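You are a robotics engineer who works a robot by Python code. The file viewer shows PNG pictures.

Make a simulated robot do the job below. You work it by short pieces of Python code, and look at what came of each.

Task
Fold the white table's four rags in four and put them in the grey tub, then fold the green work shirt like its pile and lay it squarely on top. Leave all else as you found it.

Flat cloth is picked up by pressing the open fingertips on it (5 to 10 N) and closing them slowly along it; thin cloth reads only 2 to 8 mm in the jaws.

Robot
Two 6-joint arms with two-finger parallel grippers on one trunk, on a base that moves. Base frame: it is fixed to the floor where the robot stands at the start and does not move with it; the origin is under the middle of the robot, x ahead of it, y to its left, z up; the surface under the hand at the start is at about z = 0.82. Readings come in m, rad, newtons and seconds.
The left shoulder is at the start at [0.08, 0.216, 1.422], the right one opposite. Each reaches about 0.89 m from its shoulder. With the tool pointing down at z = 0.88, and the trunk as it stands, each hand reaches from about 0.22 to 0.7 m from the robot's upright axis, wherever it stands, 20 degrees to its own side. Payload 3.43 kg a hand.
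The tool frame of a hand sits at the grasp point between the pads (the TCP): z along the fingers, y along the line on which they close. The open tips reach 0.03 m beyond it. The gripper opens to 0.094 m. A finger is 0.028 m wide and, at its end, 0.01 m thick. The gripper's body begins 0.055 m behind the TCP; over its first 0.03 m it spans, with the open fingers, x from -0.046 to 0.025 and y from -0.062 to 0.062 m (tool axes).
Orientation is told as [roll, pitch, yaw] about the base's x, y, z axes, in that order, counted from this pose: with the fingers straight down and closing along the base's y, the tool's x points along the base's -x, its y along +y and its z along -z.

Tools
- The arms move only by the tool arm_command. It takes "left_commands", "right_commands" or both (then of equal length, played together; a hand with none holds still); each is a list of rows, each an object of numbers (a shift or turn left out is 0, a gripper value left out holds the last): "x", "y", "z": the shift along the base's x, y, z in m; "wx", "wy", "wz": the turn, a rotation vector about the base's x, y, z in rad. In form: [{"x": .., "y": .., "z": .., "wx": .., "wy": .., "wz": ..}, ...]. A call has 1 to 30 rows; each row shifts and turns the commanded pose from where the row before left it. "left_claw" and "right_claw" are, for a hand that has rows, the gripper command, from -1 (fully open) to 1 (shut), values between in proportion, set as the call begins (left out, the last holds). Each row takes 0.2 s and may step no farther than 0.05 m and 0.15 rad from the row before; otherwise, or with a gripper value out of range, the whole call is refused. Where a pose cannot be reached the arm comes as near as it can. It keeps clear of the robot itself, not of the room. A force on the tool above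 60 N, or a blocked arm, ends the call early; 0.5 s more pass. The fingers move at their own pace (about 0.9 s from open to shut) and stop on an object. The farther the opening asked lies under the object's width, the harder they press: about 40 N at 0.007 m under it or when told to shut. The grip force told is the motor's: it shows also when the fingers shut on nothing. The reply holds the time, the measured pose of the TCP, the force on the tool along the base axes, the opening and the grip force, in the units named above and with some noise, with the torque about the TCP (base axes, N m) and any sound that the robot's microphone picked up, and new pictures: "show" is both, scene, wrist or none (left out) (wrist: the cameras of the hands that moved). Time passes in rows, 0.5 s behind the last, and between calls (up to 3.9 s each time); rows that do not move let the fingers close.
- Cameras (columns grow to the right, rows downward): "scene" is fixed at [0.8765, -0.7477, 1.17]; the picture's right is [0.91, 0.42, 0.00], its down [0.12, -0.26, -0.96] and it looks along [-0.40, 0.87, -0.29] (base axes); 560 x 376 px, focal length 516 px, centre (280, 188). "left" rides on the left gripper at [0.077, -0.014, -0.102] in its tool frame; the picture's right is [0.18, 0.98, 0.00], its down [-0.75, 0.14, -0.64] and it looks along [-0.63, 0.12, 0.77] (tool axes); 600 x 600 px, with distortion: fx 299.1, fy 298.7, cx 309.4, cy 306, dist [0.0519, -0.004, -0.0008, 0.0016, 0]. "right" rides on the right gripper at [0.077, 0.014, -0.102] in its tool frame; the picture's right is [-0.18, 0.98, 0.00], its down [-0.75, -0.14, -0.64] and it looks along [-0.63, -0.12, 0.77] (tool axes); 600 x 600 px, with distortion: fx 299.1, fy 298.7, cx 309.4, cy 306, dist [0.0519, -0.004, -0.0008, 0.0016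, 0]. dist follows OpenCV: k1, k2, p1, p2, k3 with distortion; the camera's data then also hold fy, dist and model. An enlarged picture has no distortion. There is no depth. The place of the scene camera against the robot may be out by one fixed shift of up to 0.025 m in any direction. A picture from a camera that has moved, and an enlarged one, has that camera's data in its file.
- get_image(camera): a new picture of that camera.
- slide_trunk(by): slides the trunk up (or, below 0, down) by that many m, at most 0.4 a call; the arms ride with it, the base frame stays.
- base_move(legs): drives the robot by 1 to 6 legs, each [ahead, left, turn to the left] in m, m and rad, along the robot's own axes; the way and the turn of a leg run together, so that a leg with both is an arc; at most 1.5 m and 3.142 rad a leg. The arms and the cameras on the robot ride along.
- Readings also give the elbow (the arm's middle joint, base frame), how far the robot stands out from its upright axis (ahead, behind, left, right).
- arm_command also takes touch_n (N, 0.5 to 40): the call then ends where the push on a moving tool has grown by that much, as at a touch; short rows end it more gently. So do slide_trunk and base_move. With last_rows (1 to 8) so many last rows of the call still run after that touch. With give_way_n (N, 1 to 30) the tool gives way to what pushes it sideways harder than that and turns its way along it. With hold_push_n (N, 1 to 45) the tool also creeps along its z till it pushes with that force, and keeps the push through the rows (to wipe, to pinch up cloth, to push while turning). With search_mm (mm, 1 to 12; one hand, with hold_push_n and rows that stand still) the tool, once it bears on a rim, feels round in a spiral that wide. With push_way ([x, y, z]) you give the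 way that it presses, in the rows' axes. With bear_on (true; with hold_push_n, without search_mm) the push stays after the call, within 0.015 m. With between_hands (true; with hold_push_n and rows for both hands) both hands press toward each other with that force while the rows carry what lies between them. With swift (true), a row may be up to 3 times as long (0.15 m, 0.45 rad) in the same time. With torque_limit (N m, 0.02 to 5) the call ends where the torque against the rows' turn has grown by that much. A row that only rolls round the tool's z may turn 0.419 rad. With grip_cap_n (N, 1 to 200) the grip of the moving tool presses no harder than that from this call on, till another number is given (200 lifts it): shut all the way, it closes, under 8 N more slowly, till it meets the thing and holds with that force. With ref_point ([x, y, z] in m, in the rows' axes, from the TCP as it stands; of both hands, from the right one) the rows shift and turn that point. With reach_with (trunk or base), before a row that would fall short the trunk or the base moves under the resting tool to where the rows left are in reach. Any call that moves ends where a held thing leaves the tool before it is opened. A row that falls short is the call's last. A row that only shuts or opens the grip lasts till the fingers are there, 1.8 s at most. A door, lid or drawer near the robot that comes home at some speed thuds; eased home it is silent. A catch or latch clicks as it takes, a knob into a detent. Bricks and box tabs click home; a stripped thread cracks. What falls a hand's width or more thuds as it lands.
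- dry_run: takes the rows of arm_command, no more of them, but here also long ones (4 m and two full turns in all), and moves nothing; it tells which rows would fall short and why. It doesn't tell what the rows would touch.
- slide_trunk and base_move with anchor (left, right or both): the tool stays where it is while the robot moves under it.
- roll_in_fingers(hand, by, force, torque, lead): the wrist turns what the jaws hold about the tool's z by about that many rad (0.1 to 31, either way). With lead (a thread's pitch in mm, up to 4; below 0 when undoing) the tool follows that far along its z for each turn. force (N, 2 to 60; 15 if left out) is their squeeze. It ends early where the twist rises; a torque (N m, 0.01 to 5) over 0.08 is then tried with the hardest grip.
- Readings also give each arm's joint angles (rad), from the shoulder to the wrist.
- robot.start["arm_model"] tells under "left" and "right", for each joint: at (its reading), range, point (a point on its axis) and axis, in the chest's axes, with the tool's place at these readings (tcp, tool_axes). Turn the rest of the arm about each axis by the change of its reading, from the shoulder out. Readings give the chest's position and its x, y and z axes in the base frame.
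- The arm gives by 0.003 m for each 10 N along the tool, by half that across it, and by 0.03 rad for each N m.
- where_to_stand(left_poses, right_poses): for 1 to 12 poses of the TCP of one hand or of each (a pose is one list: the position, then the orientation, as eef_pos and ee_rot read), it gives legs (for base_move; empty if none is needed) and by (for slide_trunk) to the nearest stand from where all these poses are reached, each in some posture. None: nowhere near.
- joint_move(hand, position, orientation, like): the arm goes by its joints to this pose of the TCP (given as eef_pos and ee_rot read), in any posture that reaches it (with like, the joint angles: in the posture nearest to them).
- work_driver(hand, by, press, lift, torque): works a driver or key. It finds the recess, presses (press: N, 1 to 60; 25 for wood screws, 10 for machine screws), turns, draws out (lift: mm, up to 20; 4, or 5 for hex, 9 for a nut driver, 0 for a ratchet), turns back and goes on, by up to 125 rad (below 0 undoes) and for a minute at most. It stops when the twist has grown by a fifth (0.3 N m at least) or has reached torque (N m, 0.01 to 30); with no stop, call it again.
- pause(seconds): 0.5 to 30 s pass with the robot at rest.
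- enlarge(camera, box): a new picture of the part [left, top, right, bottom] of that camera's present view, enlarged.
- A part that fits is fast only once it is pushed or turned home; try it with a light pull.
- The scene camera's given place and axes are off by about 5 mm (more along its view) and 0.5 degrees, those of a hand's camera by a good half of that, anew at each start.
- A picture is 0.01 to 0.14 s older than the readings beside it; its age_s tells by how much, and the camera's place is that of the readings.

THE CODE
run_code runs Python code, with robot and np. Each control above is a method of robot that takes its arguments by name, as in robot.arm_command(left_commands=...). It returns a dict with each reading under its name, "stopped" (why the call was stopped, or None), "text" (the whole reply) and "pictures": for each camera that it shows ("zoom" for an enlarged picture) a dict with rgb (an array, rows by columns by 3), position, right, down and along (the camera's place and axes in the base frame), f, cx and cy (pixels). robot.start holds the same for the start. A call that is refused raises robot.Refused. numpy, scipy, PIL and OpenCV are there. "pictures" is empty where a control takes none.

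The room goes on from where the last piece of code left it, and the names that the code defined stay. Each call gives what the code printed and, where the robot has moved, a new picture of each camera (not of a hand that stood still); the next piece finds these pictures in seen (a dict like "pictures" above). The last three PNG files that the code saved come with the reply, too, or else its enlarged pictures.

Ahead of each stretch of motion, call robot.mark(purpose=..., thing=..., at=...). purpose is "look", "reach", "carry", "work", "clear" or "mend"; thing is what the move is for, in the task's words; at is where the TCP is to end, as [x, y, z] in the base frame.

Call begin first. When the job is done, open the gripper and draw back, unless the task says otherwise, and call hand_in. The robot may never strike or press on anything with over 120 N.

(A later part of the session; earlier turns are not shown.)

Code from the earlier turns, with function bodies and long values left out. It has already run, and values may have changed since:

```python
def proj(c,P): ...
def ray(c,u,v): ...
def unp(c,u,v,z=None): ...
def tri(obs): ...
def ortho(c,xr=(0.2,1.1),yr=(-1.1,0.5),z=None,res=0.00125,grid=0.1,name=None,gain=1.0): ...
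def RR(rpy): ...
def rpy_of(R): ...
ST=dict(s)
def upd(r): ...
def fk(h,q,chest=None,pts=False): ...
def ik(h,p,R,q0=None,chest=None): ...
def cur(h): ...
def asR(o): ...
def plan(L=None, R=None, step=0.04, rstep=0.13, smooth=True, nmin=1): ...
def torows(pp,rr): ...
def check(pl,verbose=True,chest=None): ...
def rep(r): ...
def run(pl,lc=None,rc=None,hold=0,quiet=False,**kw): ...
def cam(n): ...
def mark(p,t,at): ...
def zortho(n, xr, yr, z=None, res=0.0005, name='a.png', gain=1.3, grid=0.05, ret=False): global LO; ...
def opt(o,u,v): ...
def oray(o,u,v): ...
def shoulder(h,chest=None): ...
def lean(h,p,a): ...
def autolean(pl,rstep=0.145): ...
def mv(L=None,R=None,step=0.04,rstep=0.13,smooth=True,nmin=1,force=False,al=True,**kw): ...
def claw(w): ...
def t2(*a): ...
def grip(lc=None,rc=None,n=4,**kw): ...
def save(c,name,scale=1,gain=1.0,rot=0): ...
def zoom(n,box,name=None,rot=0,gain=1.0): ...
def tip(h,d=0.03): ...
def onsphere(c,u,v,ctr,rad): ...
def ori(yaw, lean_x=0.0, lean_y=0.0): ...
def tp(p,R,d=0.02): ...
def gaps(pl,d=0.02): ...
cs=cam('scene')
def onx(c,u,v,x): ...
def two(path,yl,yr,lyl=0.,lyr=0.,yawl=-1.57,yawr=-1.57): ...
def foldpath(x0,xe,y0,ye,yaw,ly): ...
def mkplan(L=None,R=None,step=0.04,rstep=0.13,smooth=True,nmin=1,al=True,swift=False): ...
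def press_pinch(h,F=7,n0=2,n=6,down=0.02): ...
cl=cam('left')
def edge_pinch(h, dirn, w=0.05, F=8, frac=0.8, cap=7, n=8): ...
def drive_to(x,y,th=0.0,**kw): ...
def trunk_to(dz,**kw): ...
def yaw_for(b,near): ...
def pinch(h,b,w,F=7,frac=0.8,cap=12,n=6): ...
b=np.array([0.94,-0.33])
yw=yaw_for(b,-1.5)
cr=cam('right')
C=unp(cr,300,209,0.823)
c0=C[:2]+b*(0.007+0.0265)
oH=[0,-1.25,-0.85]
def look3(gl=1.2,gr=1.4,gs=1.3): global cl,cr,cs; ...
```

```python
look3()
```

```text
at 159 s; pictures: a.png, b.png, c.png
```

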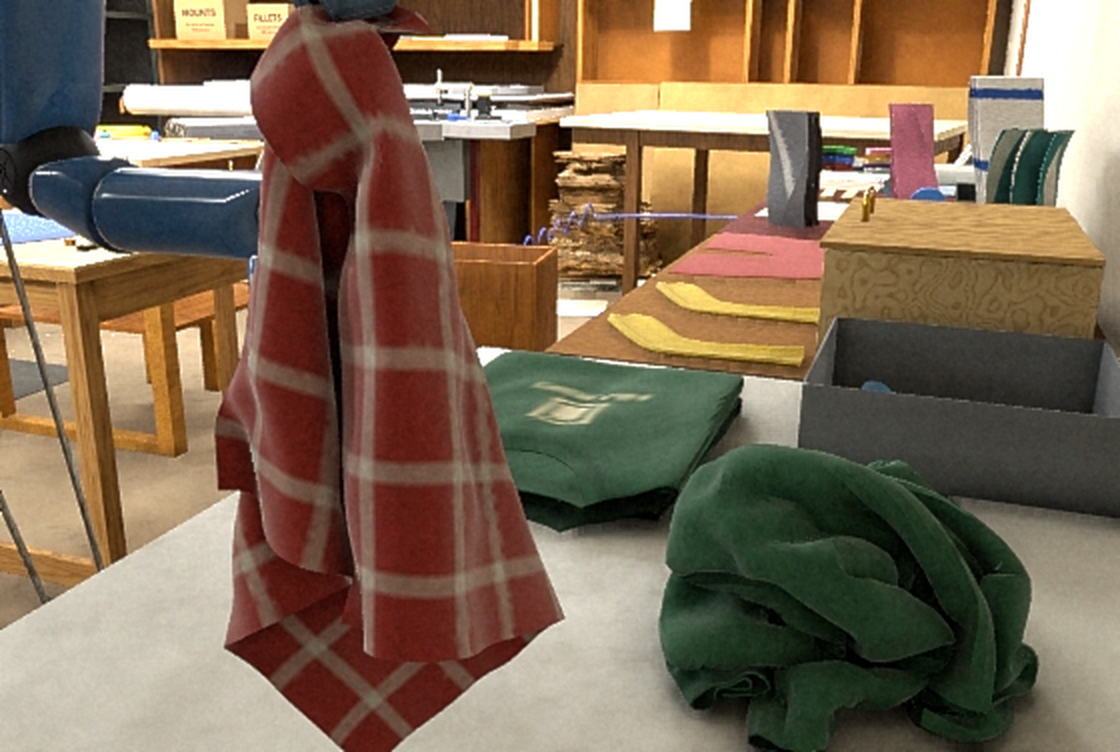

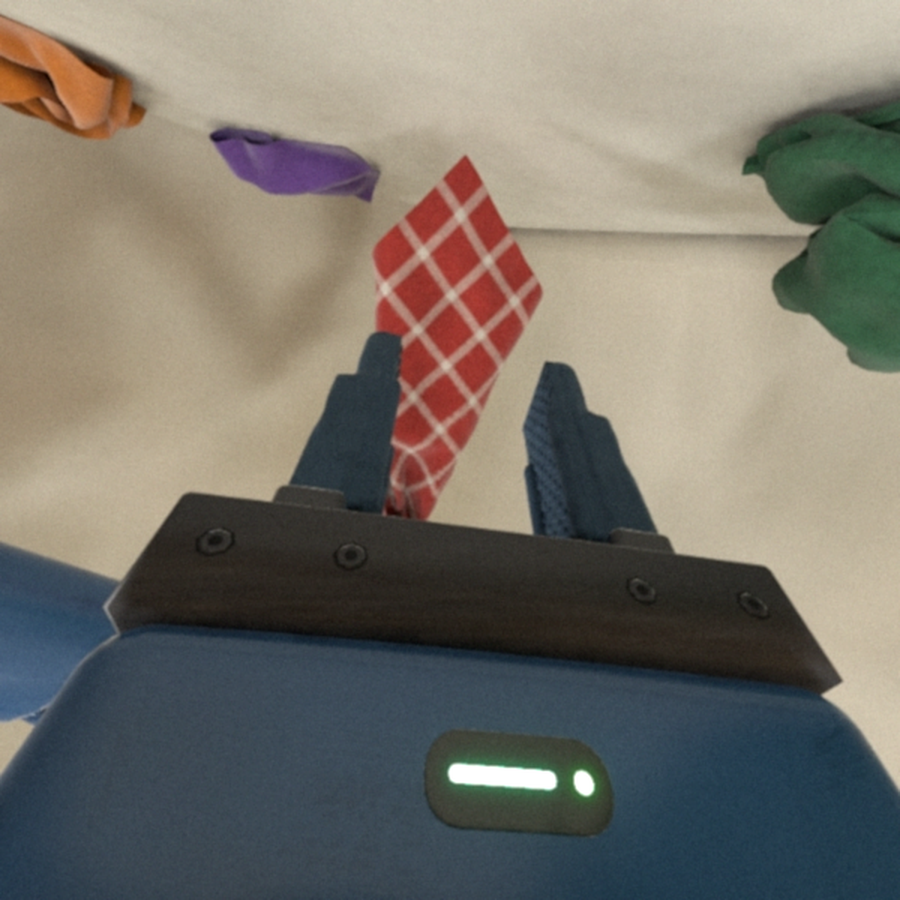

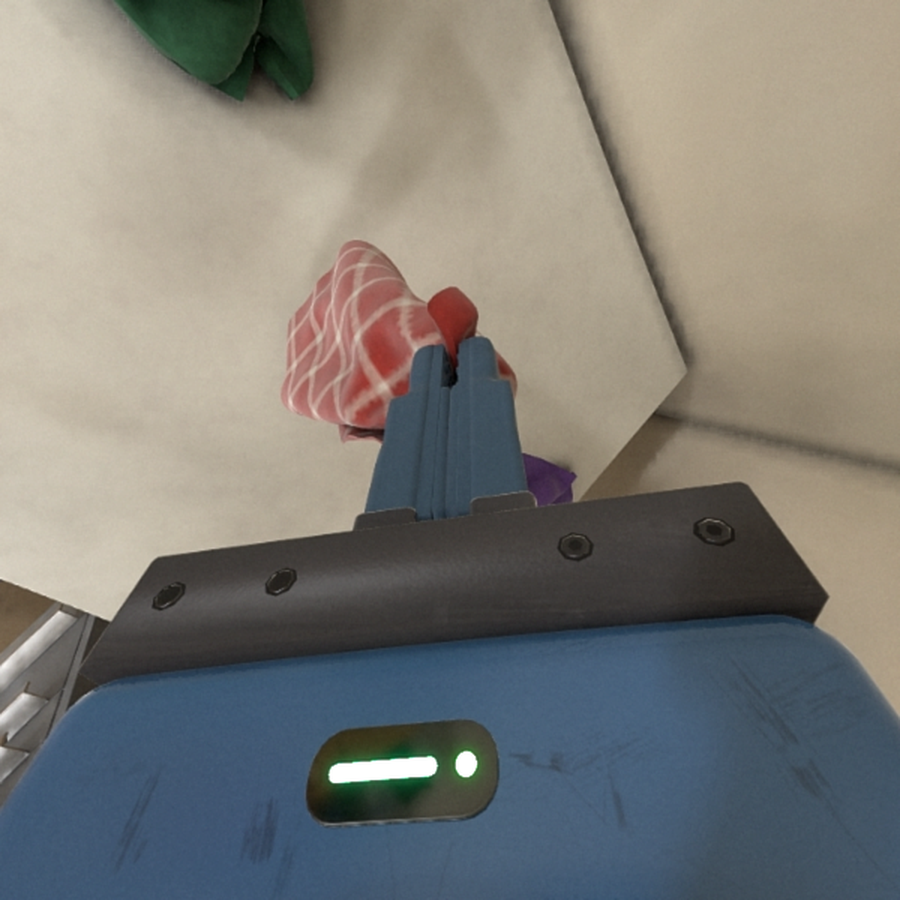

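```python
z1=zoom('scene',[70,210,318,376],'a.png',gain=1.6)
z2=zoom('scene',[70,0,280,140],'b.png',gain=1.6)
z3=zoom('right',[150,130,370,350],'c.png',gain=1.3)
print(tri([(cl,310,104),(cs,185,381)]),tri([(cl,361,195),(cs,282,309)]),tri([(cl,249,168),(cs,113,323)]))
```

```text
(array([ 0.62174229, -0.41407788,  0.8556364 ]), [0.0019142456933812625, 0.0019142456933812044]) (array([ 0.70682689, -0.38384901,  0.93358374]), [0.003993443178114975, 0.003993443178114823]) (array([ 0.57691752, -0.44972449,  0.92640785]), [0.0009713458093283102, 0.000971345809328319])
at 162 s; pictures: a.png, b.png, c.png
```

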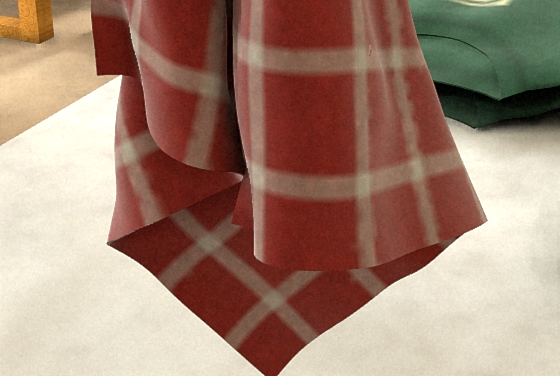

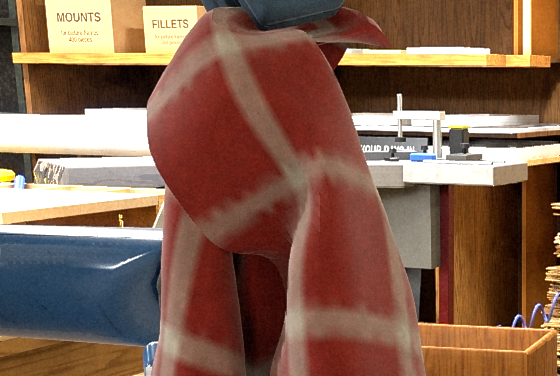

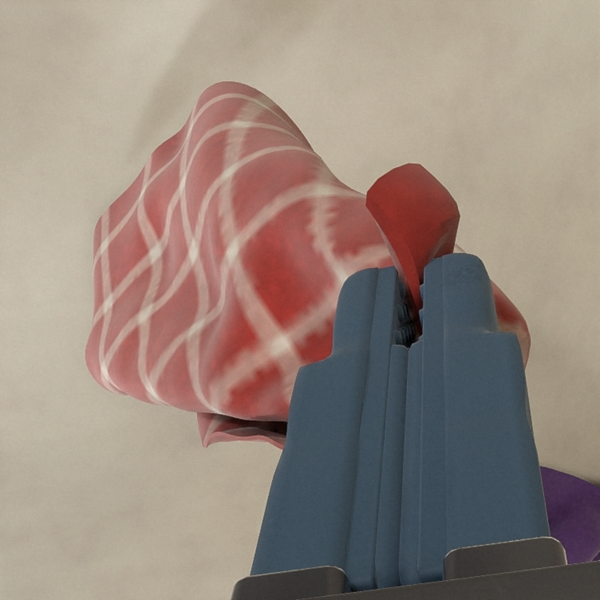

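```python
mark('reach','red rag',[0.61,-0.40,0.945])
oH=[0,-1.42,-0.5]
mv(R=[([0.63,-0.40,1.275],ori(-2.68,0.55))],L=[([0.51,-0.335,0.965],oH)],step=0.03,rstep=0.1)
```

```text
t=164.6 stop=None
  L p=[ 0.5095 -0.3369  0.9648] rot=[-0.004 -1.421 -0.498] F=[-0.2  6.8 -3.7] open=0.0449 g=0
  R p=[ 0.6303 -0.4012  1.276 ] rot=[ 0.379  0.71  -2.553] F=[-2.  -0.1 -2.3] open=0.0032 g=40
  left joints allow a turn about the tool's z of: [4.189, -1.745]
  right joints allow a turn about the tool's z of: [0.175, -5.76]
at 165 s; pictures: scene, right, left
```

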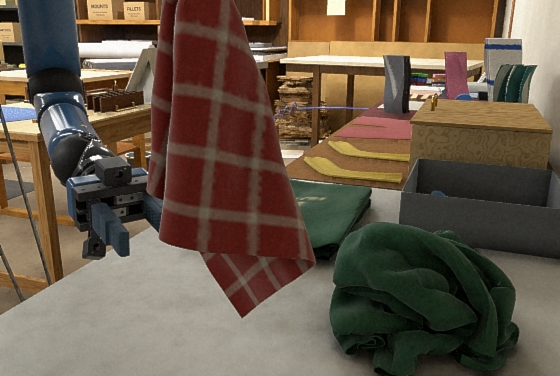

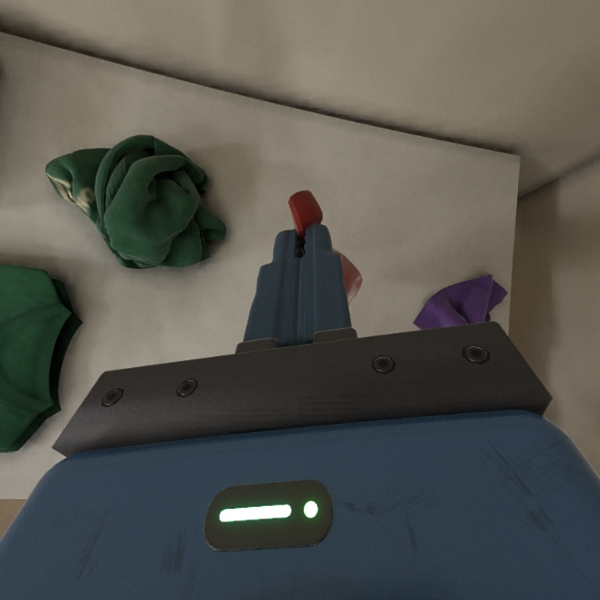

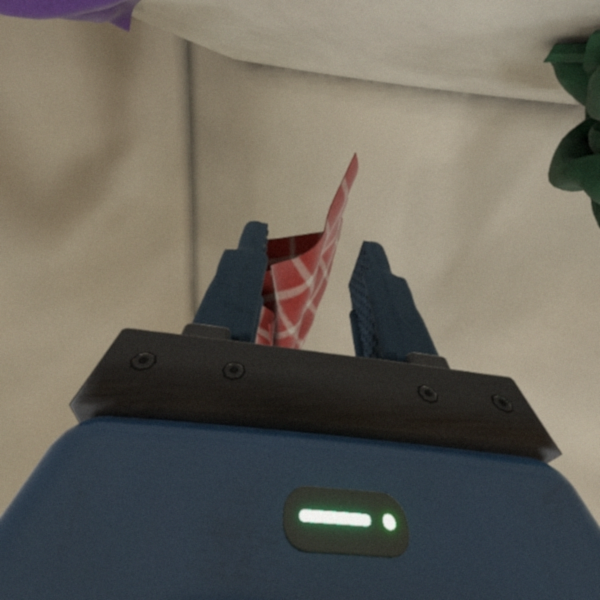

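```python
look3()
```

```text
at 166 s; pictures: a.png, b.png, c.png
```

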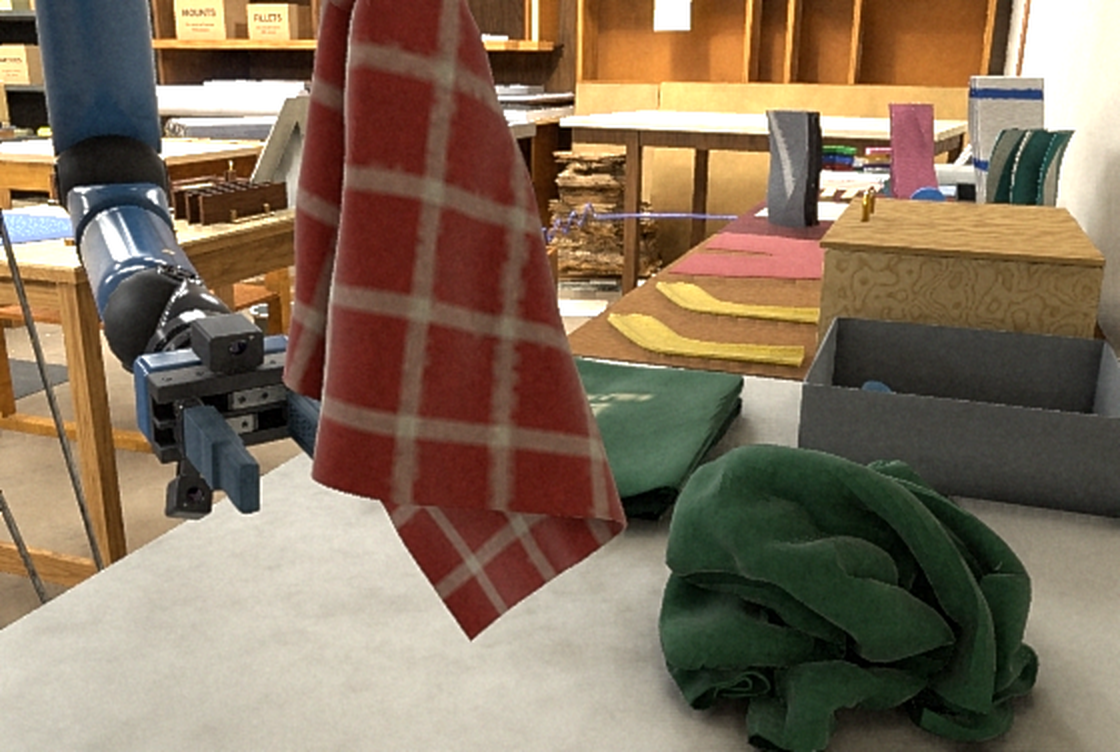

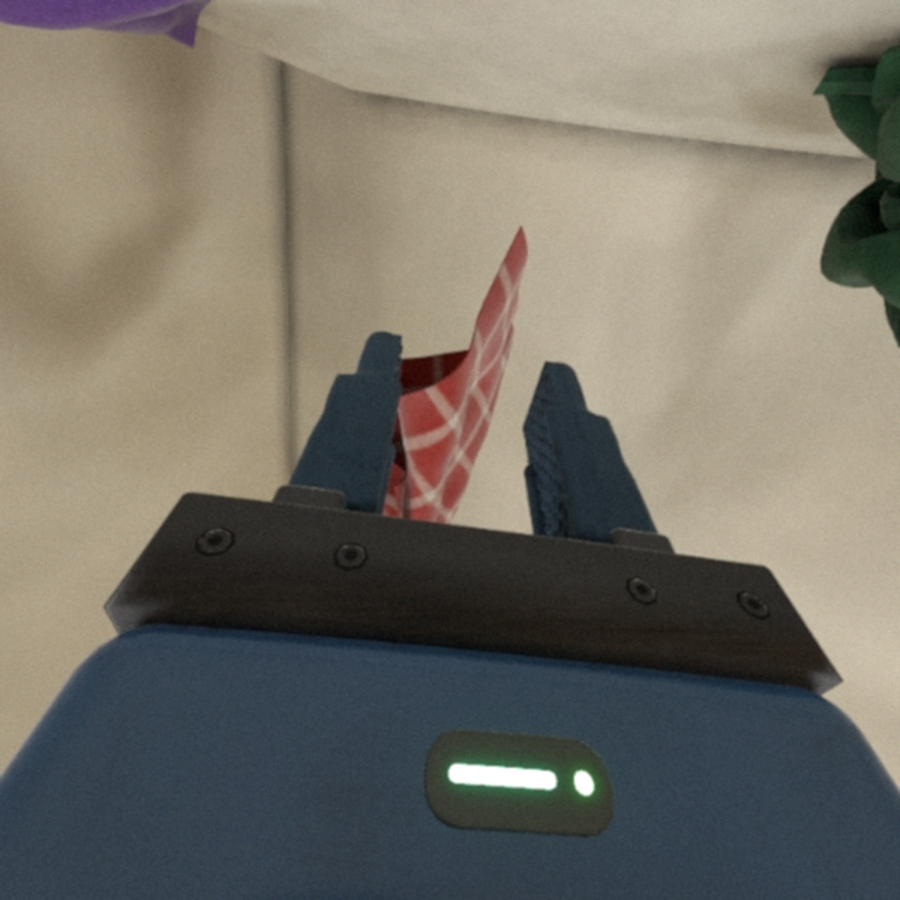

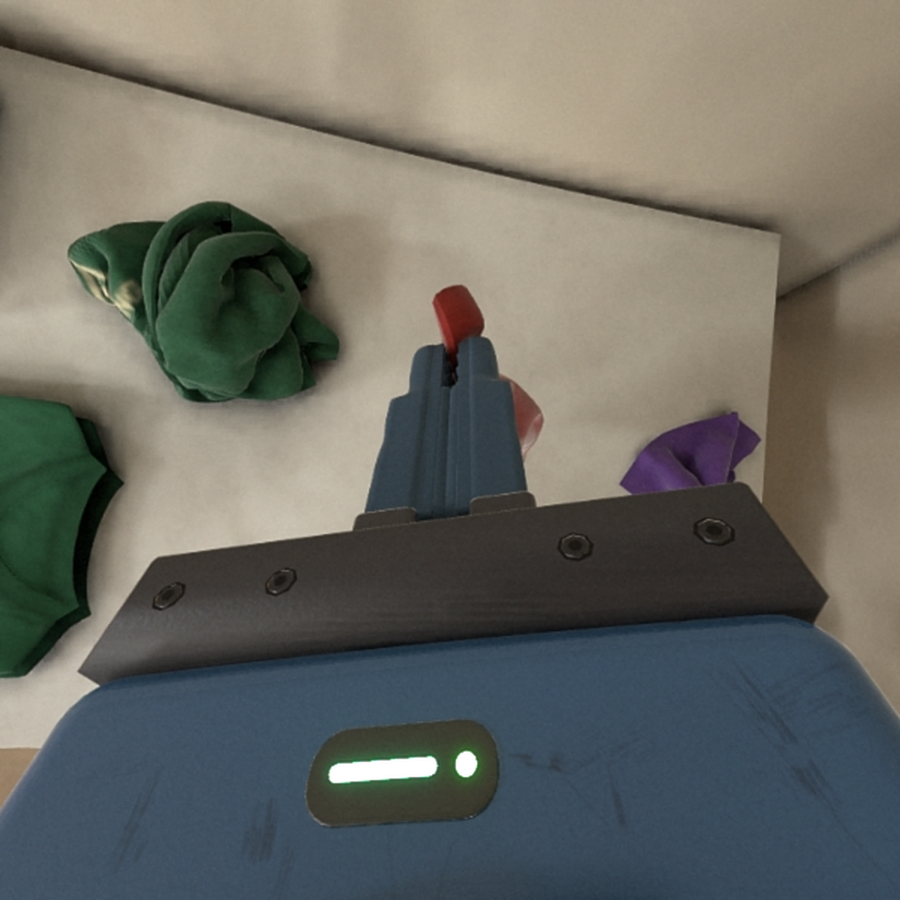

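```python
SH0=cr
C3,e=tri([(cl,347,151),(cs,235.5,320)]);print(C3,e)
oH=[0,-1.55,-0.42];RH=RR(oH);G=C3+[0,0,0.02]-RH[:,2]*0.017
mark('reach','red rag',G)
mv(L=[(G-RH[:,2]*0.06,oH),(G,oH)],step=0.025)
zoom('left',[210,150,430,370],'a.png',gain=1.4);zoom('scene',[120,220,352,376],'b.png',gain=1.4)
```

```text
[ 0.66543651 -0.3902975   0.91715959] [0.001789456674280108, 0.00178945667428017]
t=168.0 stop=None
  L p=[ 0.65   -0.3829  0.9375] rot=[-0.059 -1.552 -0.356] F=[-0.5  5.8 -2.4] open=0.0449 g=0
  R p=[ 0.63   -0.4008  1.2756] rot=[ 0.38   0.71  -2.552] F=[-1.6  0.9 -1.3] open=0.0032 g=40
  left joints allow a turn about the tool's z of: [5.76, -0.175]
at 168 s; pictures: scene, left, a.png, b.png
```

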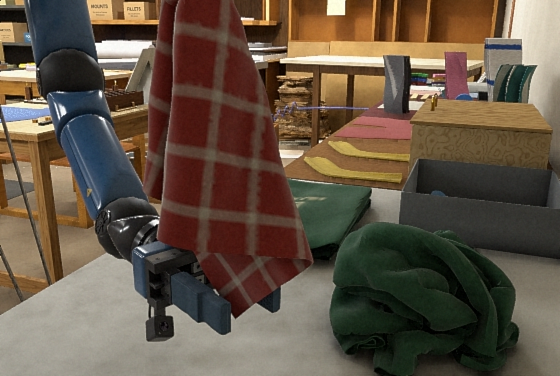

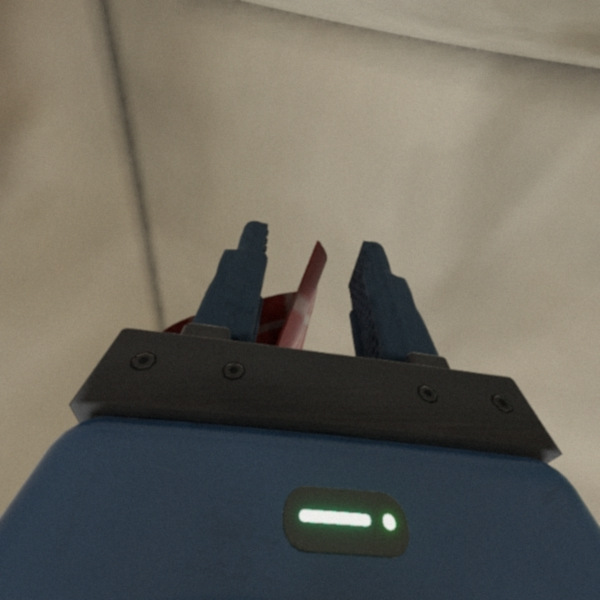

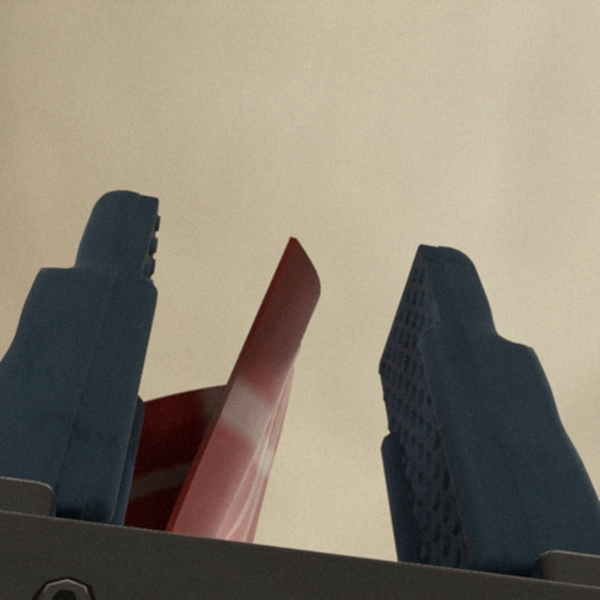

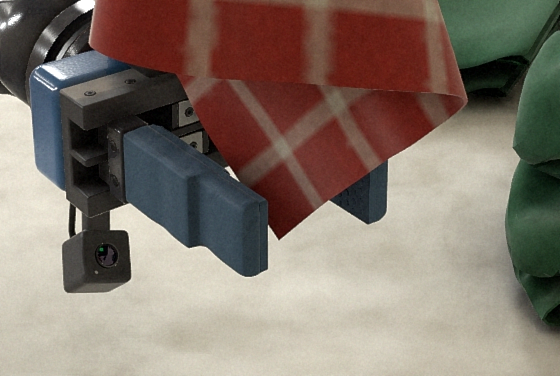

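```python
grip(lc=1,n=3)
print(ST['left_joint angles'],ST['right_joint angles'])
Lw=[tp([0.645,-0.33,1.0],RR([0,-0.9,-0.6])),tp([0.63,-0.29,1.10],ori(-1.1,0.35,0.0)),tp([0.64,-0.28,1.19],ori(-1.57,0.4,0.35))]
Rw=[tp([0.63,-0.50,1.23],ori(-2.3,0.7)),tp([0.60,-0.55,1.13],ori(-1.8,0.45)),tp([0.58,-0.52,1.01],ori(-1.3,0.3,0.2))]
pl=mkplan(Lw,Rw,step=0.04,rstep=0.13);ok=check(pl);print(gaps(pl))
print(robot.dry_run(left_commands=torows(*pl['left']),right_commands=torows(*pl['right']))['text'])
```

```text
t=170.1 stop=None
  L p=[ 0.6504 -0.3829  0.9375] rot=[-0.082 -1.55  -0.335] F=[-0.9  5.  -3.1] open=0.0064 g=40
  R p=[ 0.6299 -0.4008  1.2757] rot=[ 0.38   0.71  -2.552] F=[-1.8  1.2 -1.2] open=0.0032 g=41
  left joints allow a turn about the tool's z of: [5.76, -0.175]
[-0.595, 0.33, 0.0, 0.873, -2.663, -0.389, 2.7] [-0.208, 0.59, 0.0, 2.155, -0.133, -1.96, 2.805]
left rows 21 worst 0.0000 m 0.000 rad at 12 max joint step 1.44 q [-0.6   0.72  0.    1.65 -0.6  -1.98 -1.29]
right rows 21 worst 0.0000 m 0.000 rad at 15 max joint step 0.08 q [ 0.19  0.26  0.    1.88  0.26 -1.86  1.23]
[0.326 0.316 0.308 0.303 0.298 0.294 0.289 0.284 0.279 0.275 0.271 0.268
 0.266 0.265 0.264 0.263 0.263 0.265 0.269 0.278 0.29  0.306]
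left hand would fall short: row 2, 3, 4, 5, 6, 7, 8 (row 2: the arm can't take that pose from this posture; short by 0.006 m and 0.017 rad; no clear posture reaches the last pose from here; it does with the base -0.071 m ahead and -0.071 to the left; it does with the tool turned by [-0.14, -0.175, -0.14] rad about the base axes; with reach_with the robot looks for a place from which the rows are in reach)
at 171 s; pictures: scene, left
```

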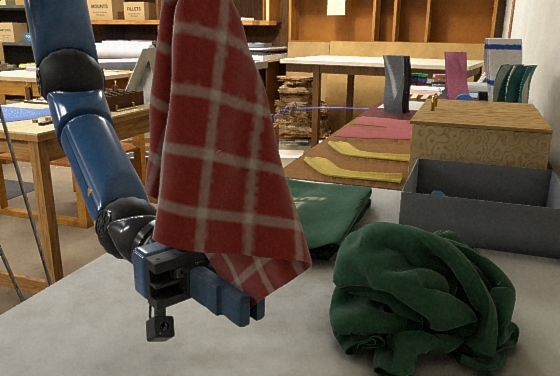

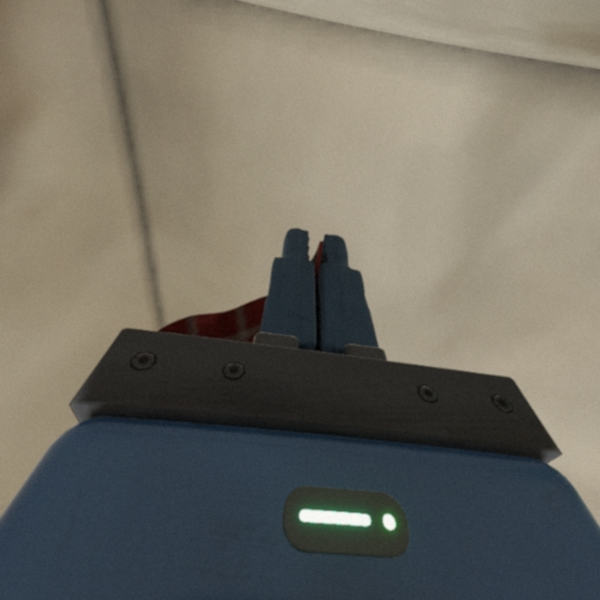

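```python
Lw=[tp([0.66,-0.35,0.965],RR([0,-1.1,-0.05])),tp([0.64,-0.31,1.05],RR([0,-0.5,-0.4])),tp([0.65,-0.28,1.19],ori(-1.57,0.5,0.3))]
Rw=[tp([0.635,-0.46,1.23],ori(-2.3,0.7)),tp([0.60,-0.53,1.16],ori(-1.8,0.5)),tp([0.58,-0.50,1.01],ori(-0.9,0.3,0.2))]
pl=mkplan(Lw,Rw,step=0.04,rstep=0.13);ok=check(pl);print(gaps(pl))
def dry(pl):
    t=robot.dry_run(**{h+'_commands':torows(*v)[:30] for h,v in pl.items()})['text'];print(t);return 'every row is in reach' in t
if ok and dry(pl):
    mark('work','red rag',Lw[-1][0]);run(pl)
```

```text
left rows 21 worst 0.0000 m 0.000 rad at 1 max joint step 0.64 q [-0.58  0.75  0.    1.6  -0.57 -1.99 -1.33]
right rows 21 worst 0.0000 m 0.000 rad at 3 max joint step 0.11 q [ 0.14  0.25  0.    1.89  0.25 -1.86  0.87]
[0.326 0.319 0.311 0.302 0.293 0.285 0.275 0.267 0.261 0.257 0.251 0.243
 0.238 0.236 0.237 0.24  0.245 0.253 0.261 0.271 0.282 0.293]
every row is in reach
t=176.4 stop=None
  L p=[ 0.6402 -0.2857  1.2064] rot=[ 0.515  0.29  -1.492] F=[-0.2  2.6 -0.1] open=0.0063 g=40
  R p=[ 0.5741 -0.5034  1.0288] rot=[ 0.363 -0.03  -0.906] F=[-1.  -1.2  0.3] open=0.0029 g=40
  left joints allow a turn about the tool's z of: [1.571, -4.189]
  right joints allow a turn about the tool's z of: [2.094, -3.84]
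at 176 s; pictures: scene, right, left
```

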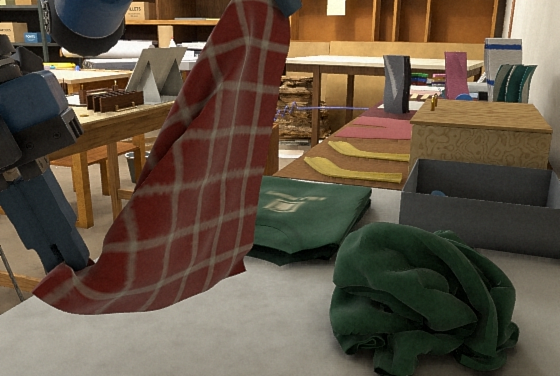

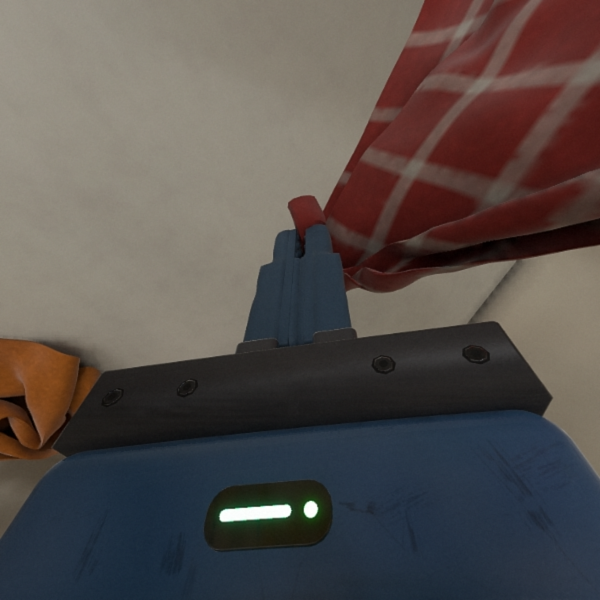

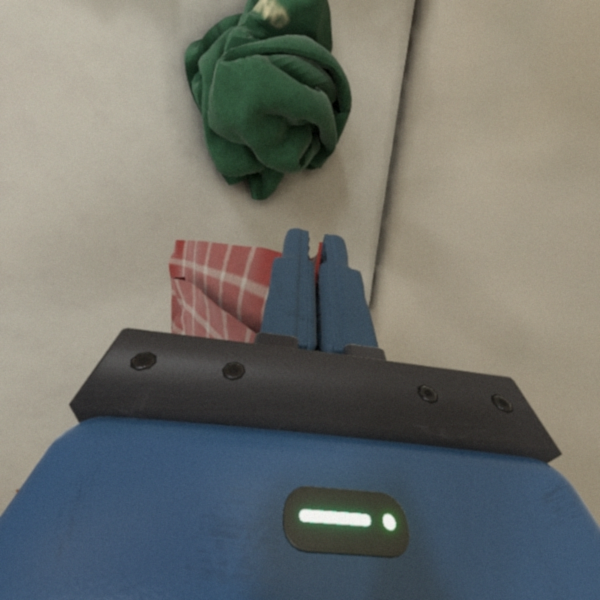

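```python
mark('reach','red rag',[0.60,-0.33,0.96])
grip(rc=claw(0.045),n=2)
oHR=[0,-1.25,0.85]
pl=mkplan(R=[([0.55,-0.51,1.04],ori(-0.5,0.35,0.2)),([0.50,-0.45,0.99],oHR)],rstep=0.14)
if check(pl) and dry(pl): run(pl)
```

```text
t=177.7 stop=None
  L p=[ 0.6403 -0.2856  1.2064] rot=[ 0.515  0.288 -1.492] F=[0.1 2.9 0.4] open=0.0063 g=39
  R p=[ 0.5741 -0.504   1.0289] rot=[ 0.363 -0.028 -0.908] F=[-1.3 -1.6 -0.6] open=0.0452 g=0
  right joints allow a turn about the tool's z of: [2.094, -3.84]
right rows 14 worst 0.0000 m 0.000 rad at 7 max joint step 0.20 q [ 0.39 -0.19  0.    1.86  1.2  -1.29 -1.36]
every row is in reach
t=181.2 stop=None
  L p=[ 0.6403 -0.2857  1.2063] rot=[ 0.515  0.288 -1.492] F=[0.6 3.  1.2] open=0.0063 g=40
  R p=[ 0.5001 -0.4504  0.9895] rot=[-0.01  -1.25   0.857] F=[-2.9 -2.  -0.3] open=0.0452 g=0
  right joints allow a turn about the tool's z of: [4.363, -1.571]
at 181 s; pictures: scene, right
```

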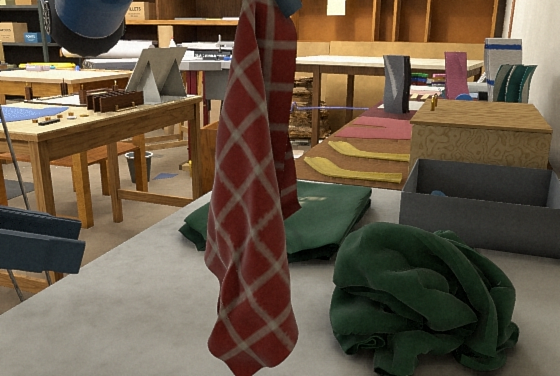

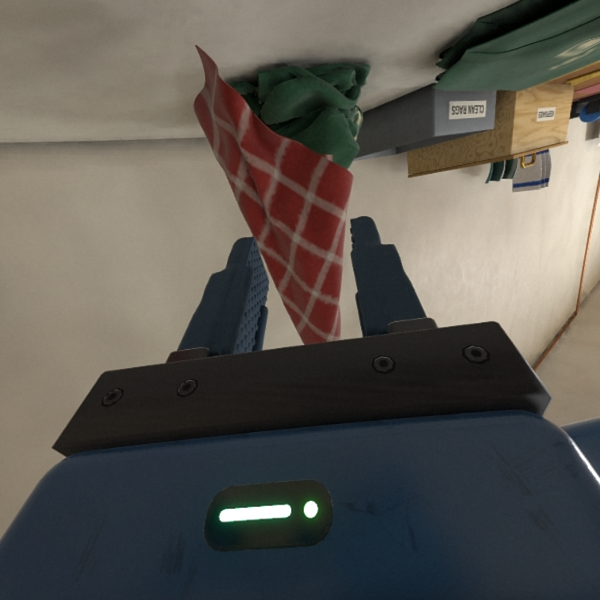

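```python
look3()
```

```text
at 183 s; pictures: a.png, b.png, c.png
```

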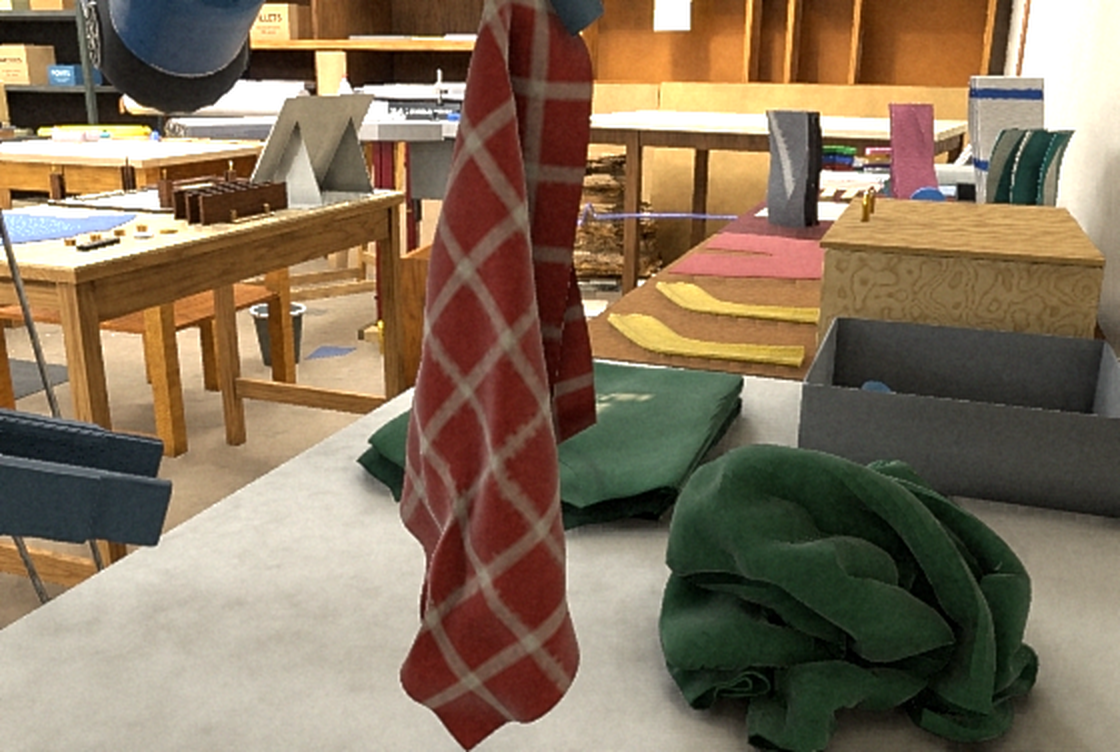

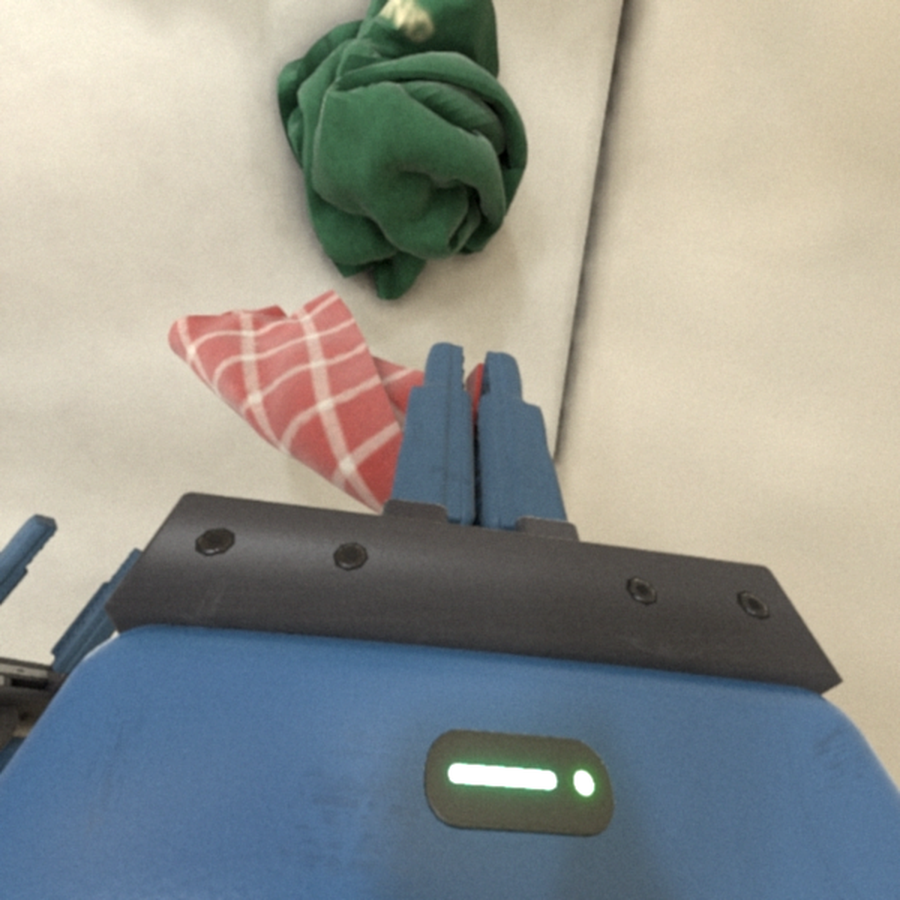

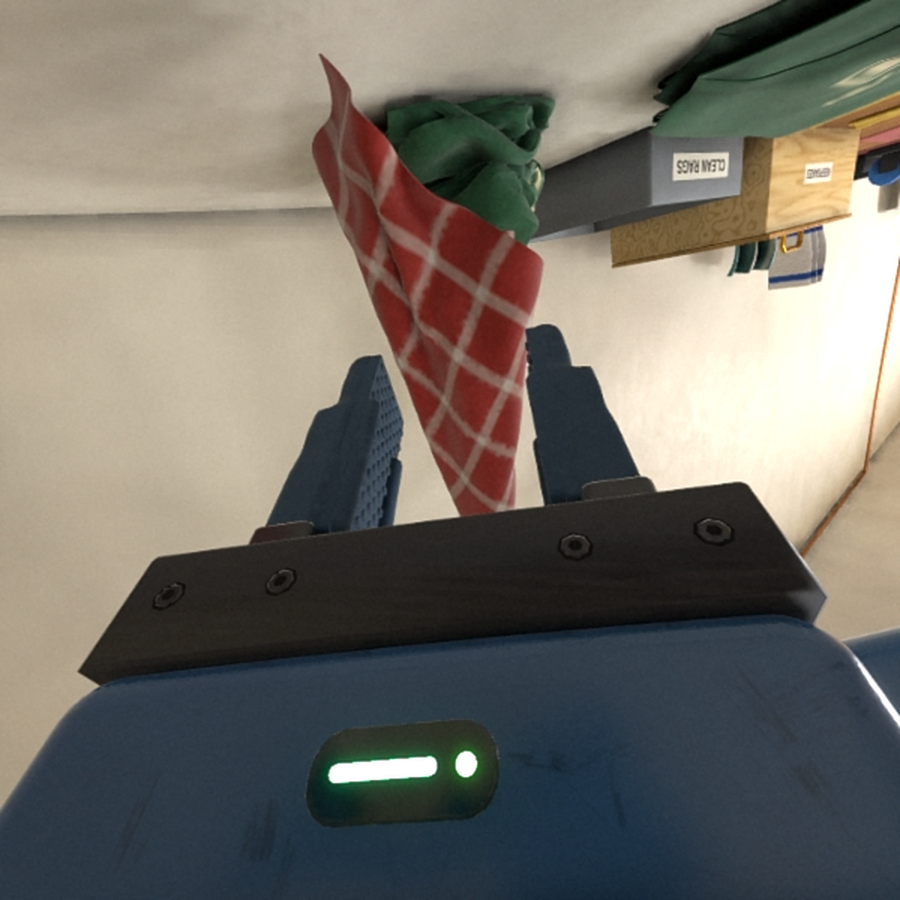

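```python
print(tri([(cl,222,194),(cs,298,211)]))
Lw=[tp([0.60,-0.27,1.20],ori(-2.85,0.72,0.0))]
Rw=[([0.60,-0.44,1.02],[0,-1.25,1.4])]
pl=mkplan(Lw,Rw,rstep=0.12)
if check(pl) and dry(pl): run(pl)
```

```text
(array([ 0.67156062, -0.26537423,  0.9839413 ]), [0.0025579773081069175, 0.0025579773081068125])
left rows 11 worst 0.0000 m 0.000 rad at 10 max joint step 0.12 q [-0.55  0.5   0.    2.07 -0.37 -1.9  -2.55]
right rows 11 worst 0.0000 m 0.000 rad at 11 max joint step 0.07 q [ 0.3   0.37  0.    1.28  1.26 -1.72 -1.54]
every row is in reach
t=189.6 stop=None
  L p=[ 0.5864 -0.2702  1.2153] rot=[ 0.241  0.679 -2.772] F=[2.3 2.5 0.4] open=0.0063 g=40
  R p=[ 0.6002 -0.4401  1.0208] rot=[ 0.003 -1.25   1.398] F=[-2.1 -1.2 -1.4] open=0.0452 g=0
  left joints allow a turn about the tool's z of: [0.349, -5.411]
  right joints allow a turn about the tool's z of: [4.538, -1.396]
at 190 s; pictures: scene, right, left
```

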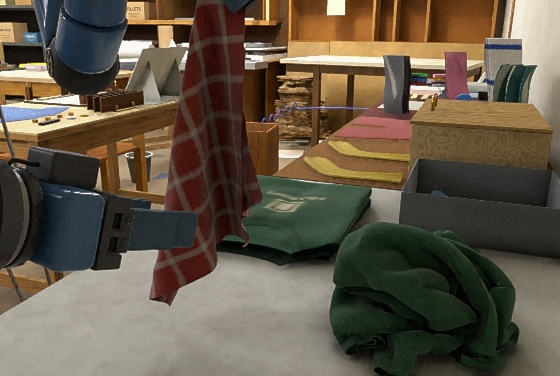

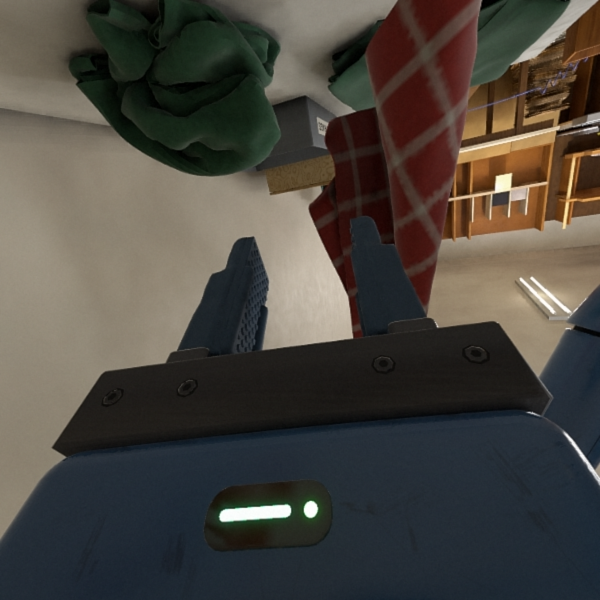

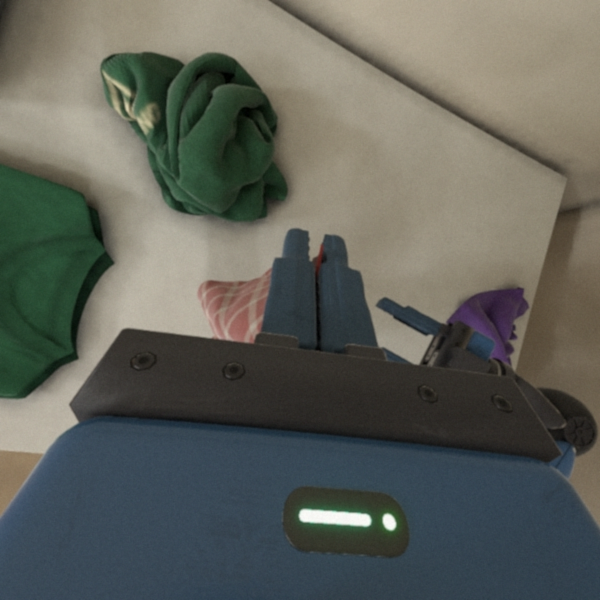

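```python
look3()
```

```text
at 191 s; pictures: a.png, b.png, c.png
```

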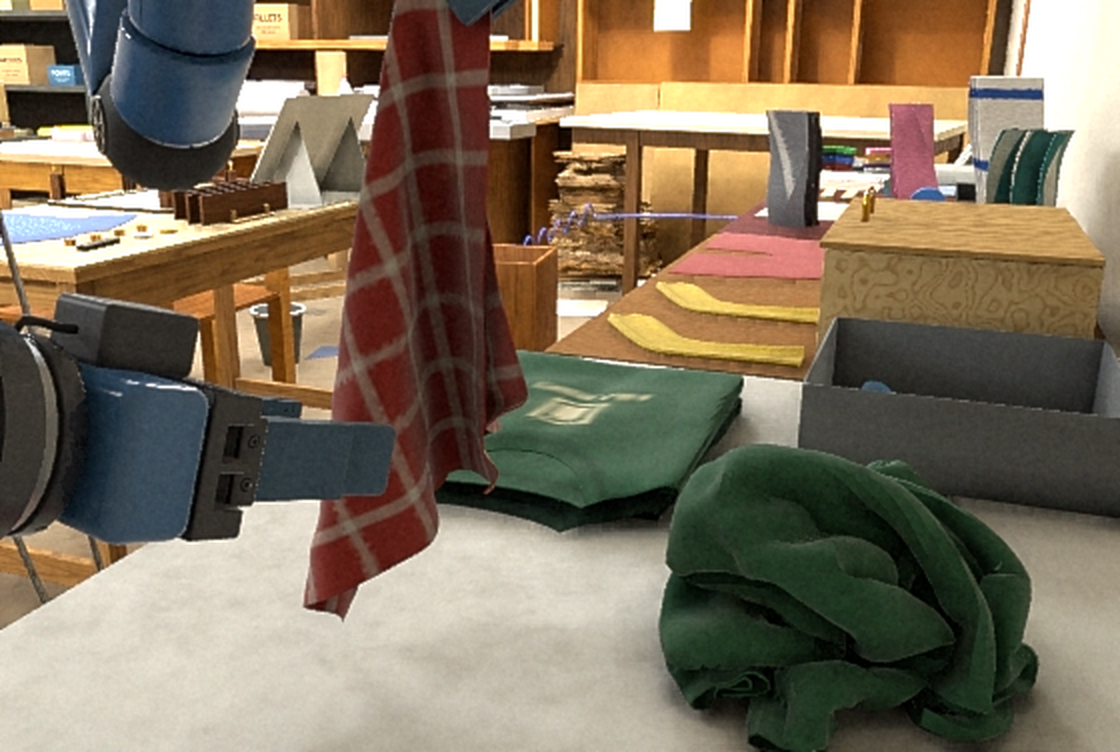

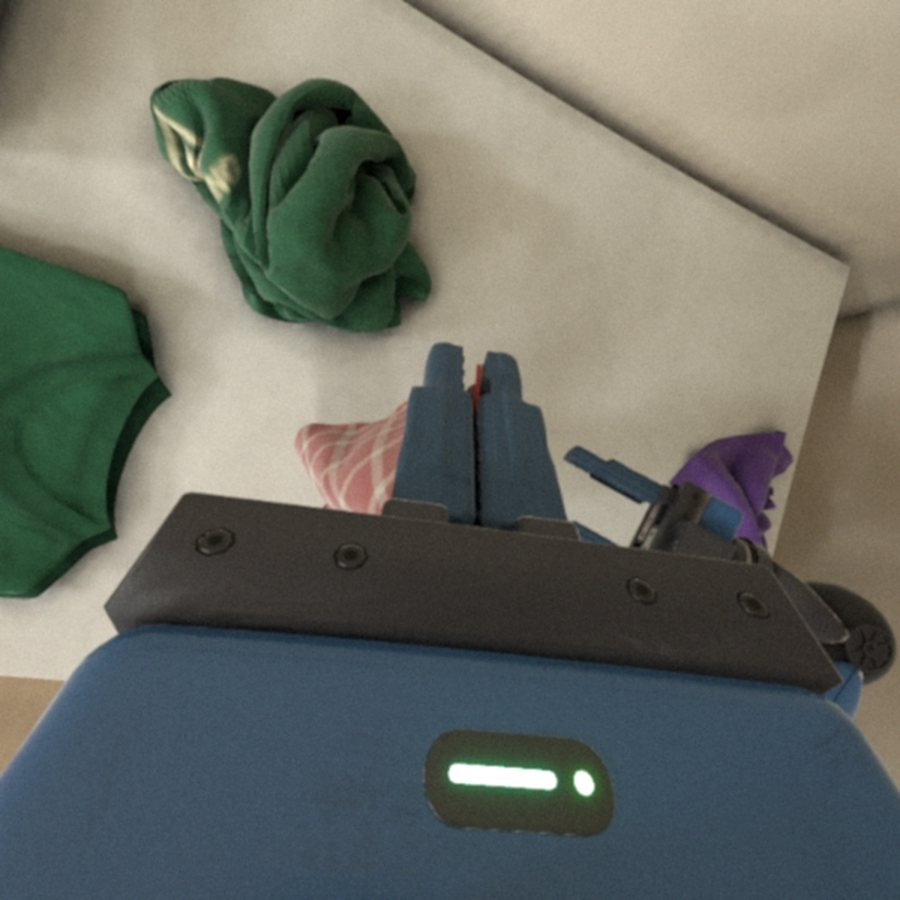

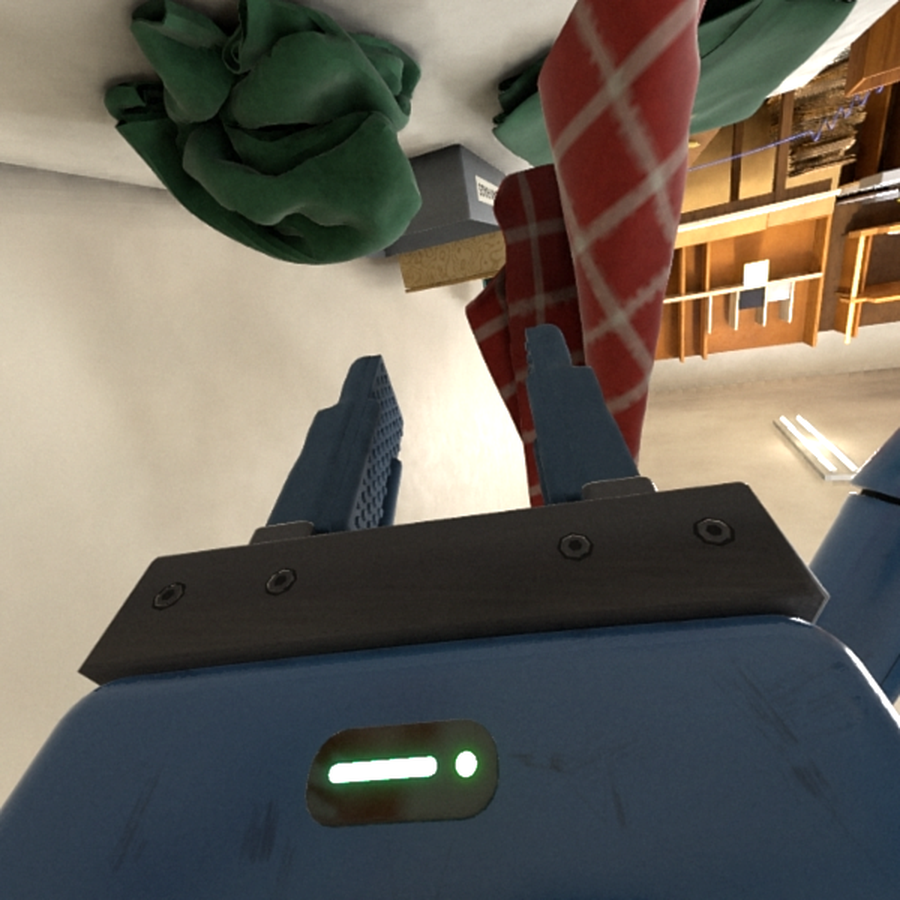

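```python
z1=zoom('scene',[170,130,350,250],'a.png',gain=1.7)
z2=zoom('right',[270,90,430,250],'b.png',gain=1.6)
z3=zoom('left',[170,230,310,370],'c.png',gain=1.2)
print(tri([(cr,311,205),(cs,263,199)]))
```

```text
(array([ 0.63376457, -0.26813119,  0.99369549]), [2.2202254350071155e-05, 2.2202254350217366e-05])
at 196 s; pictures: a.png, b.png, c.png
```

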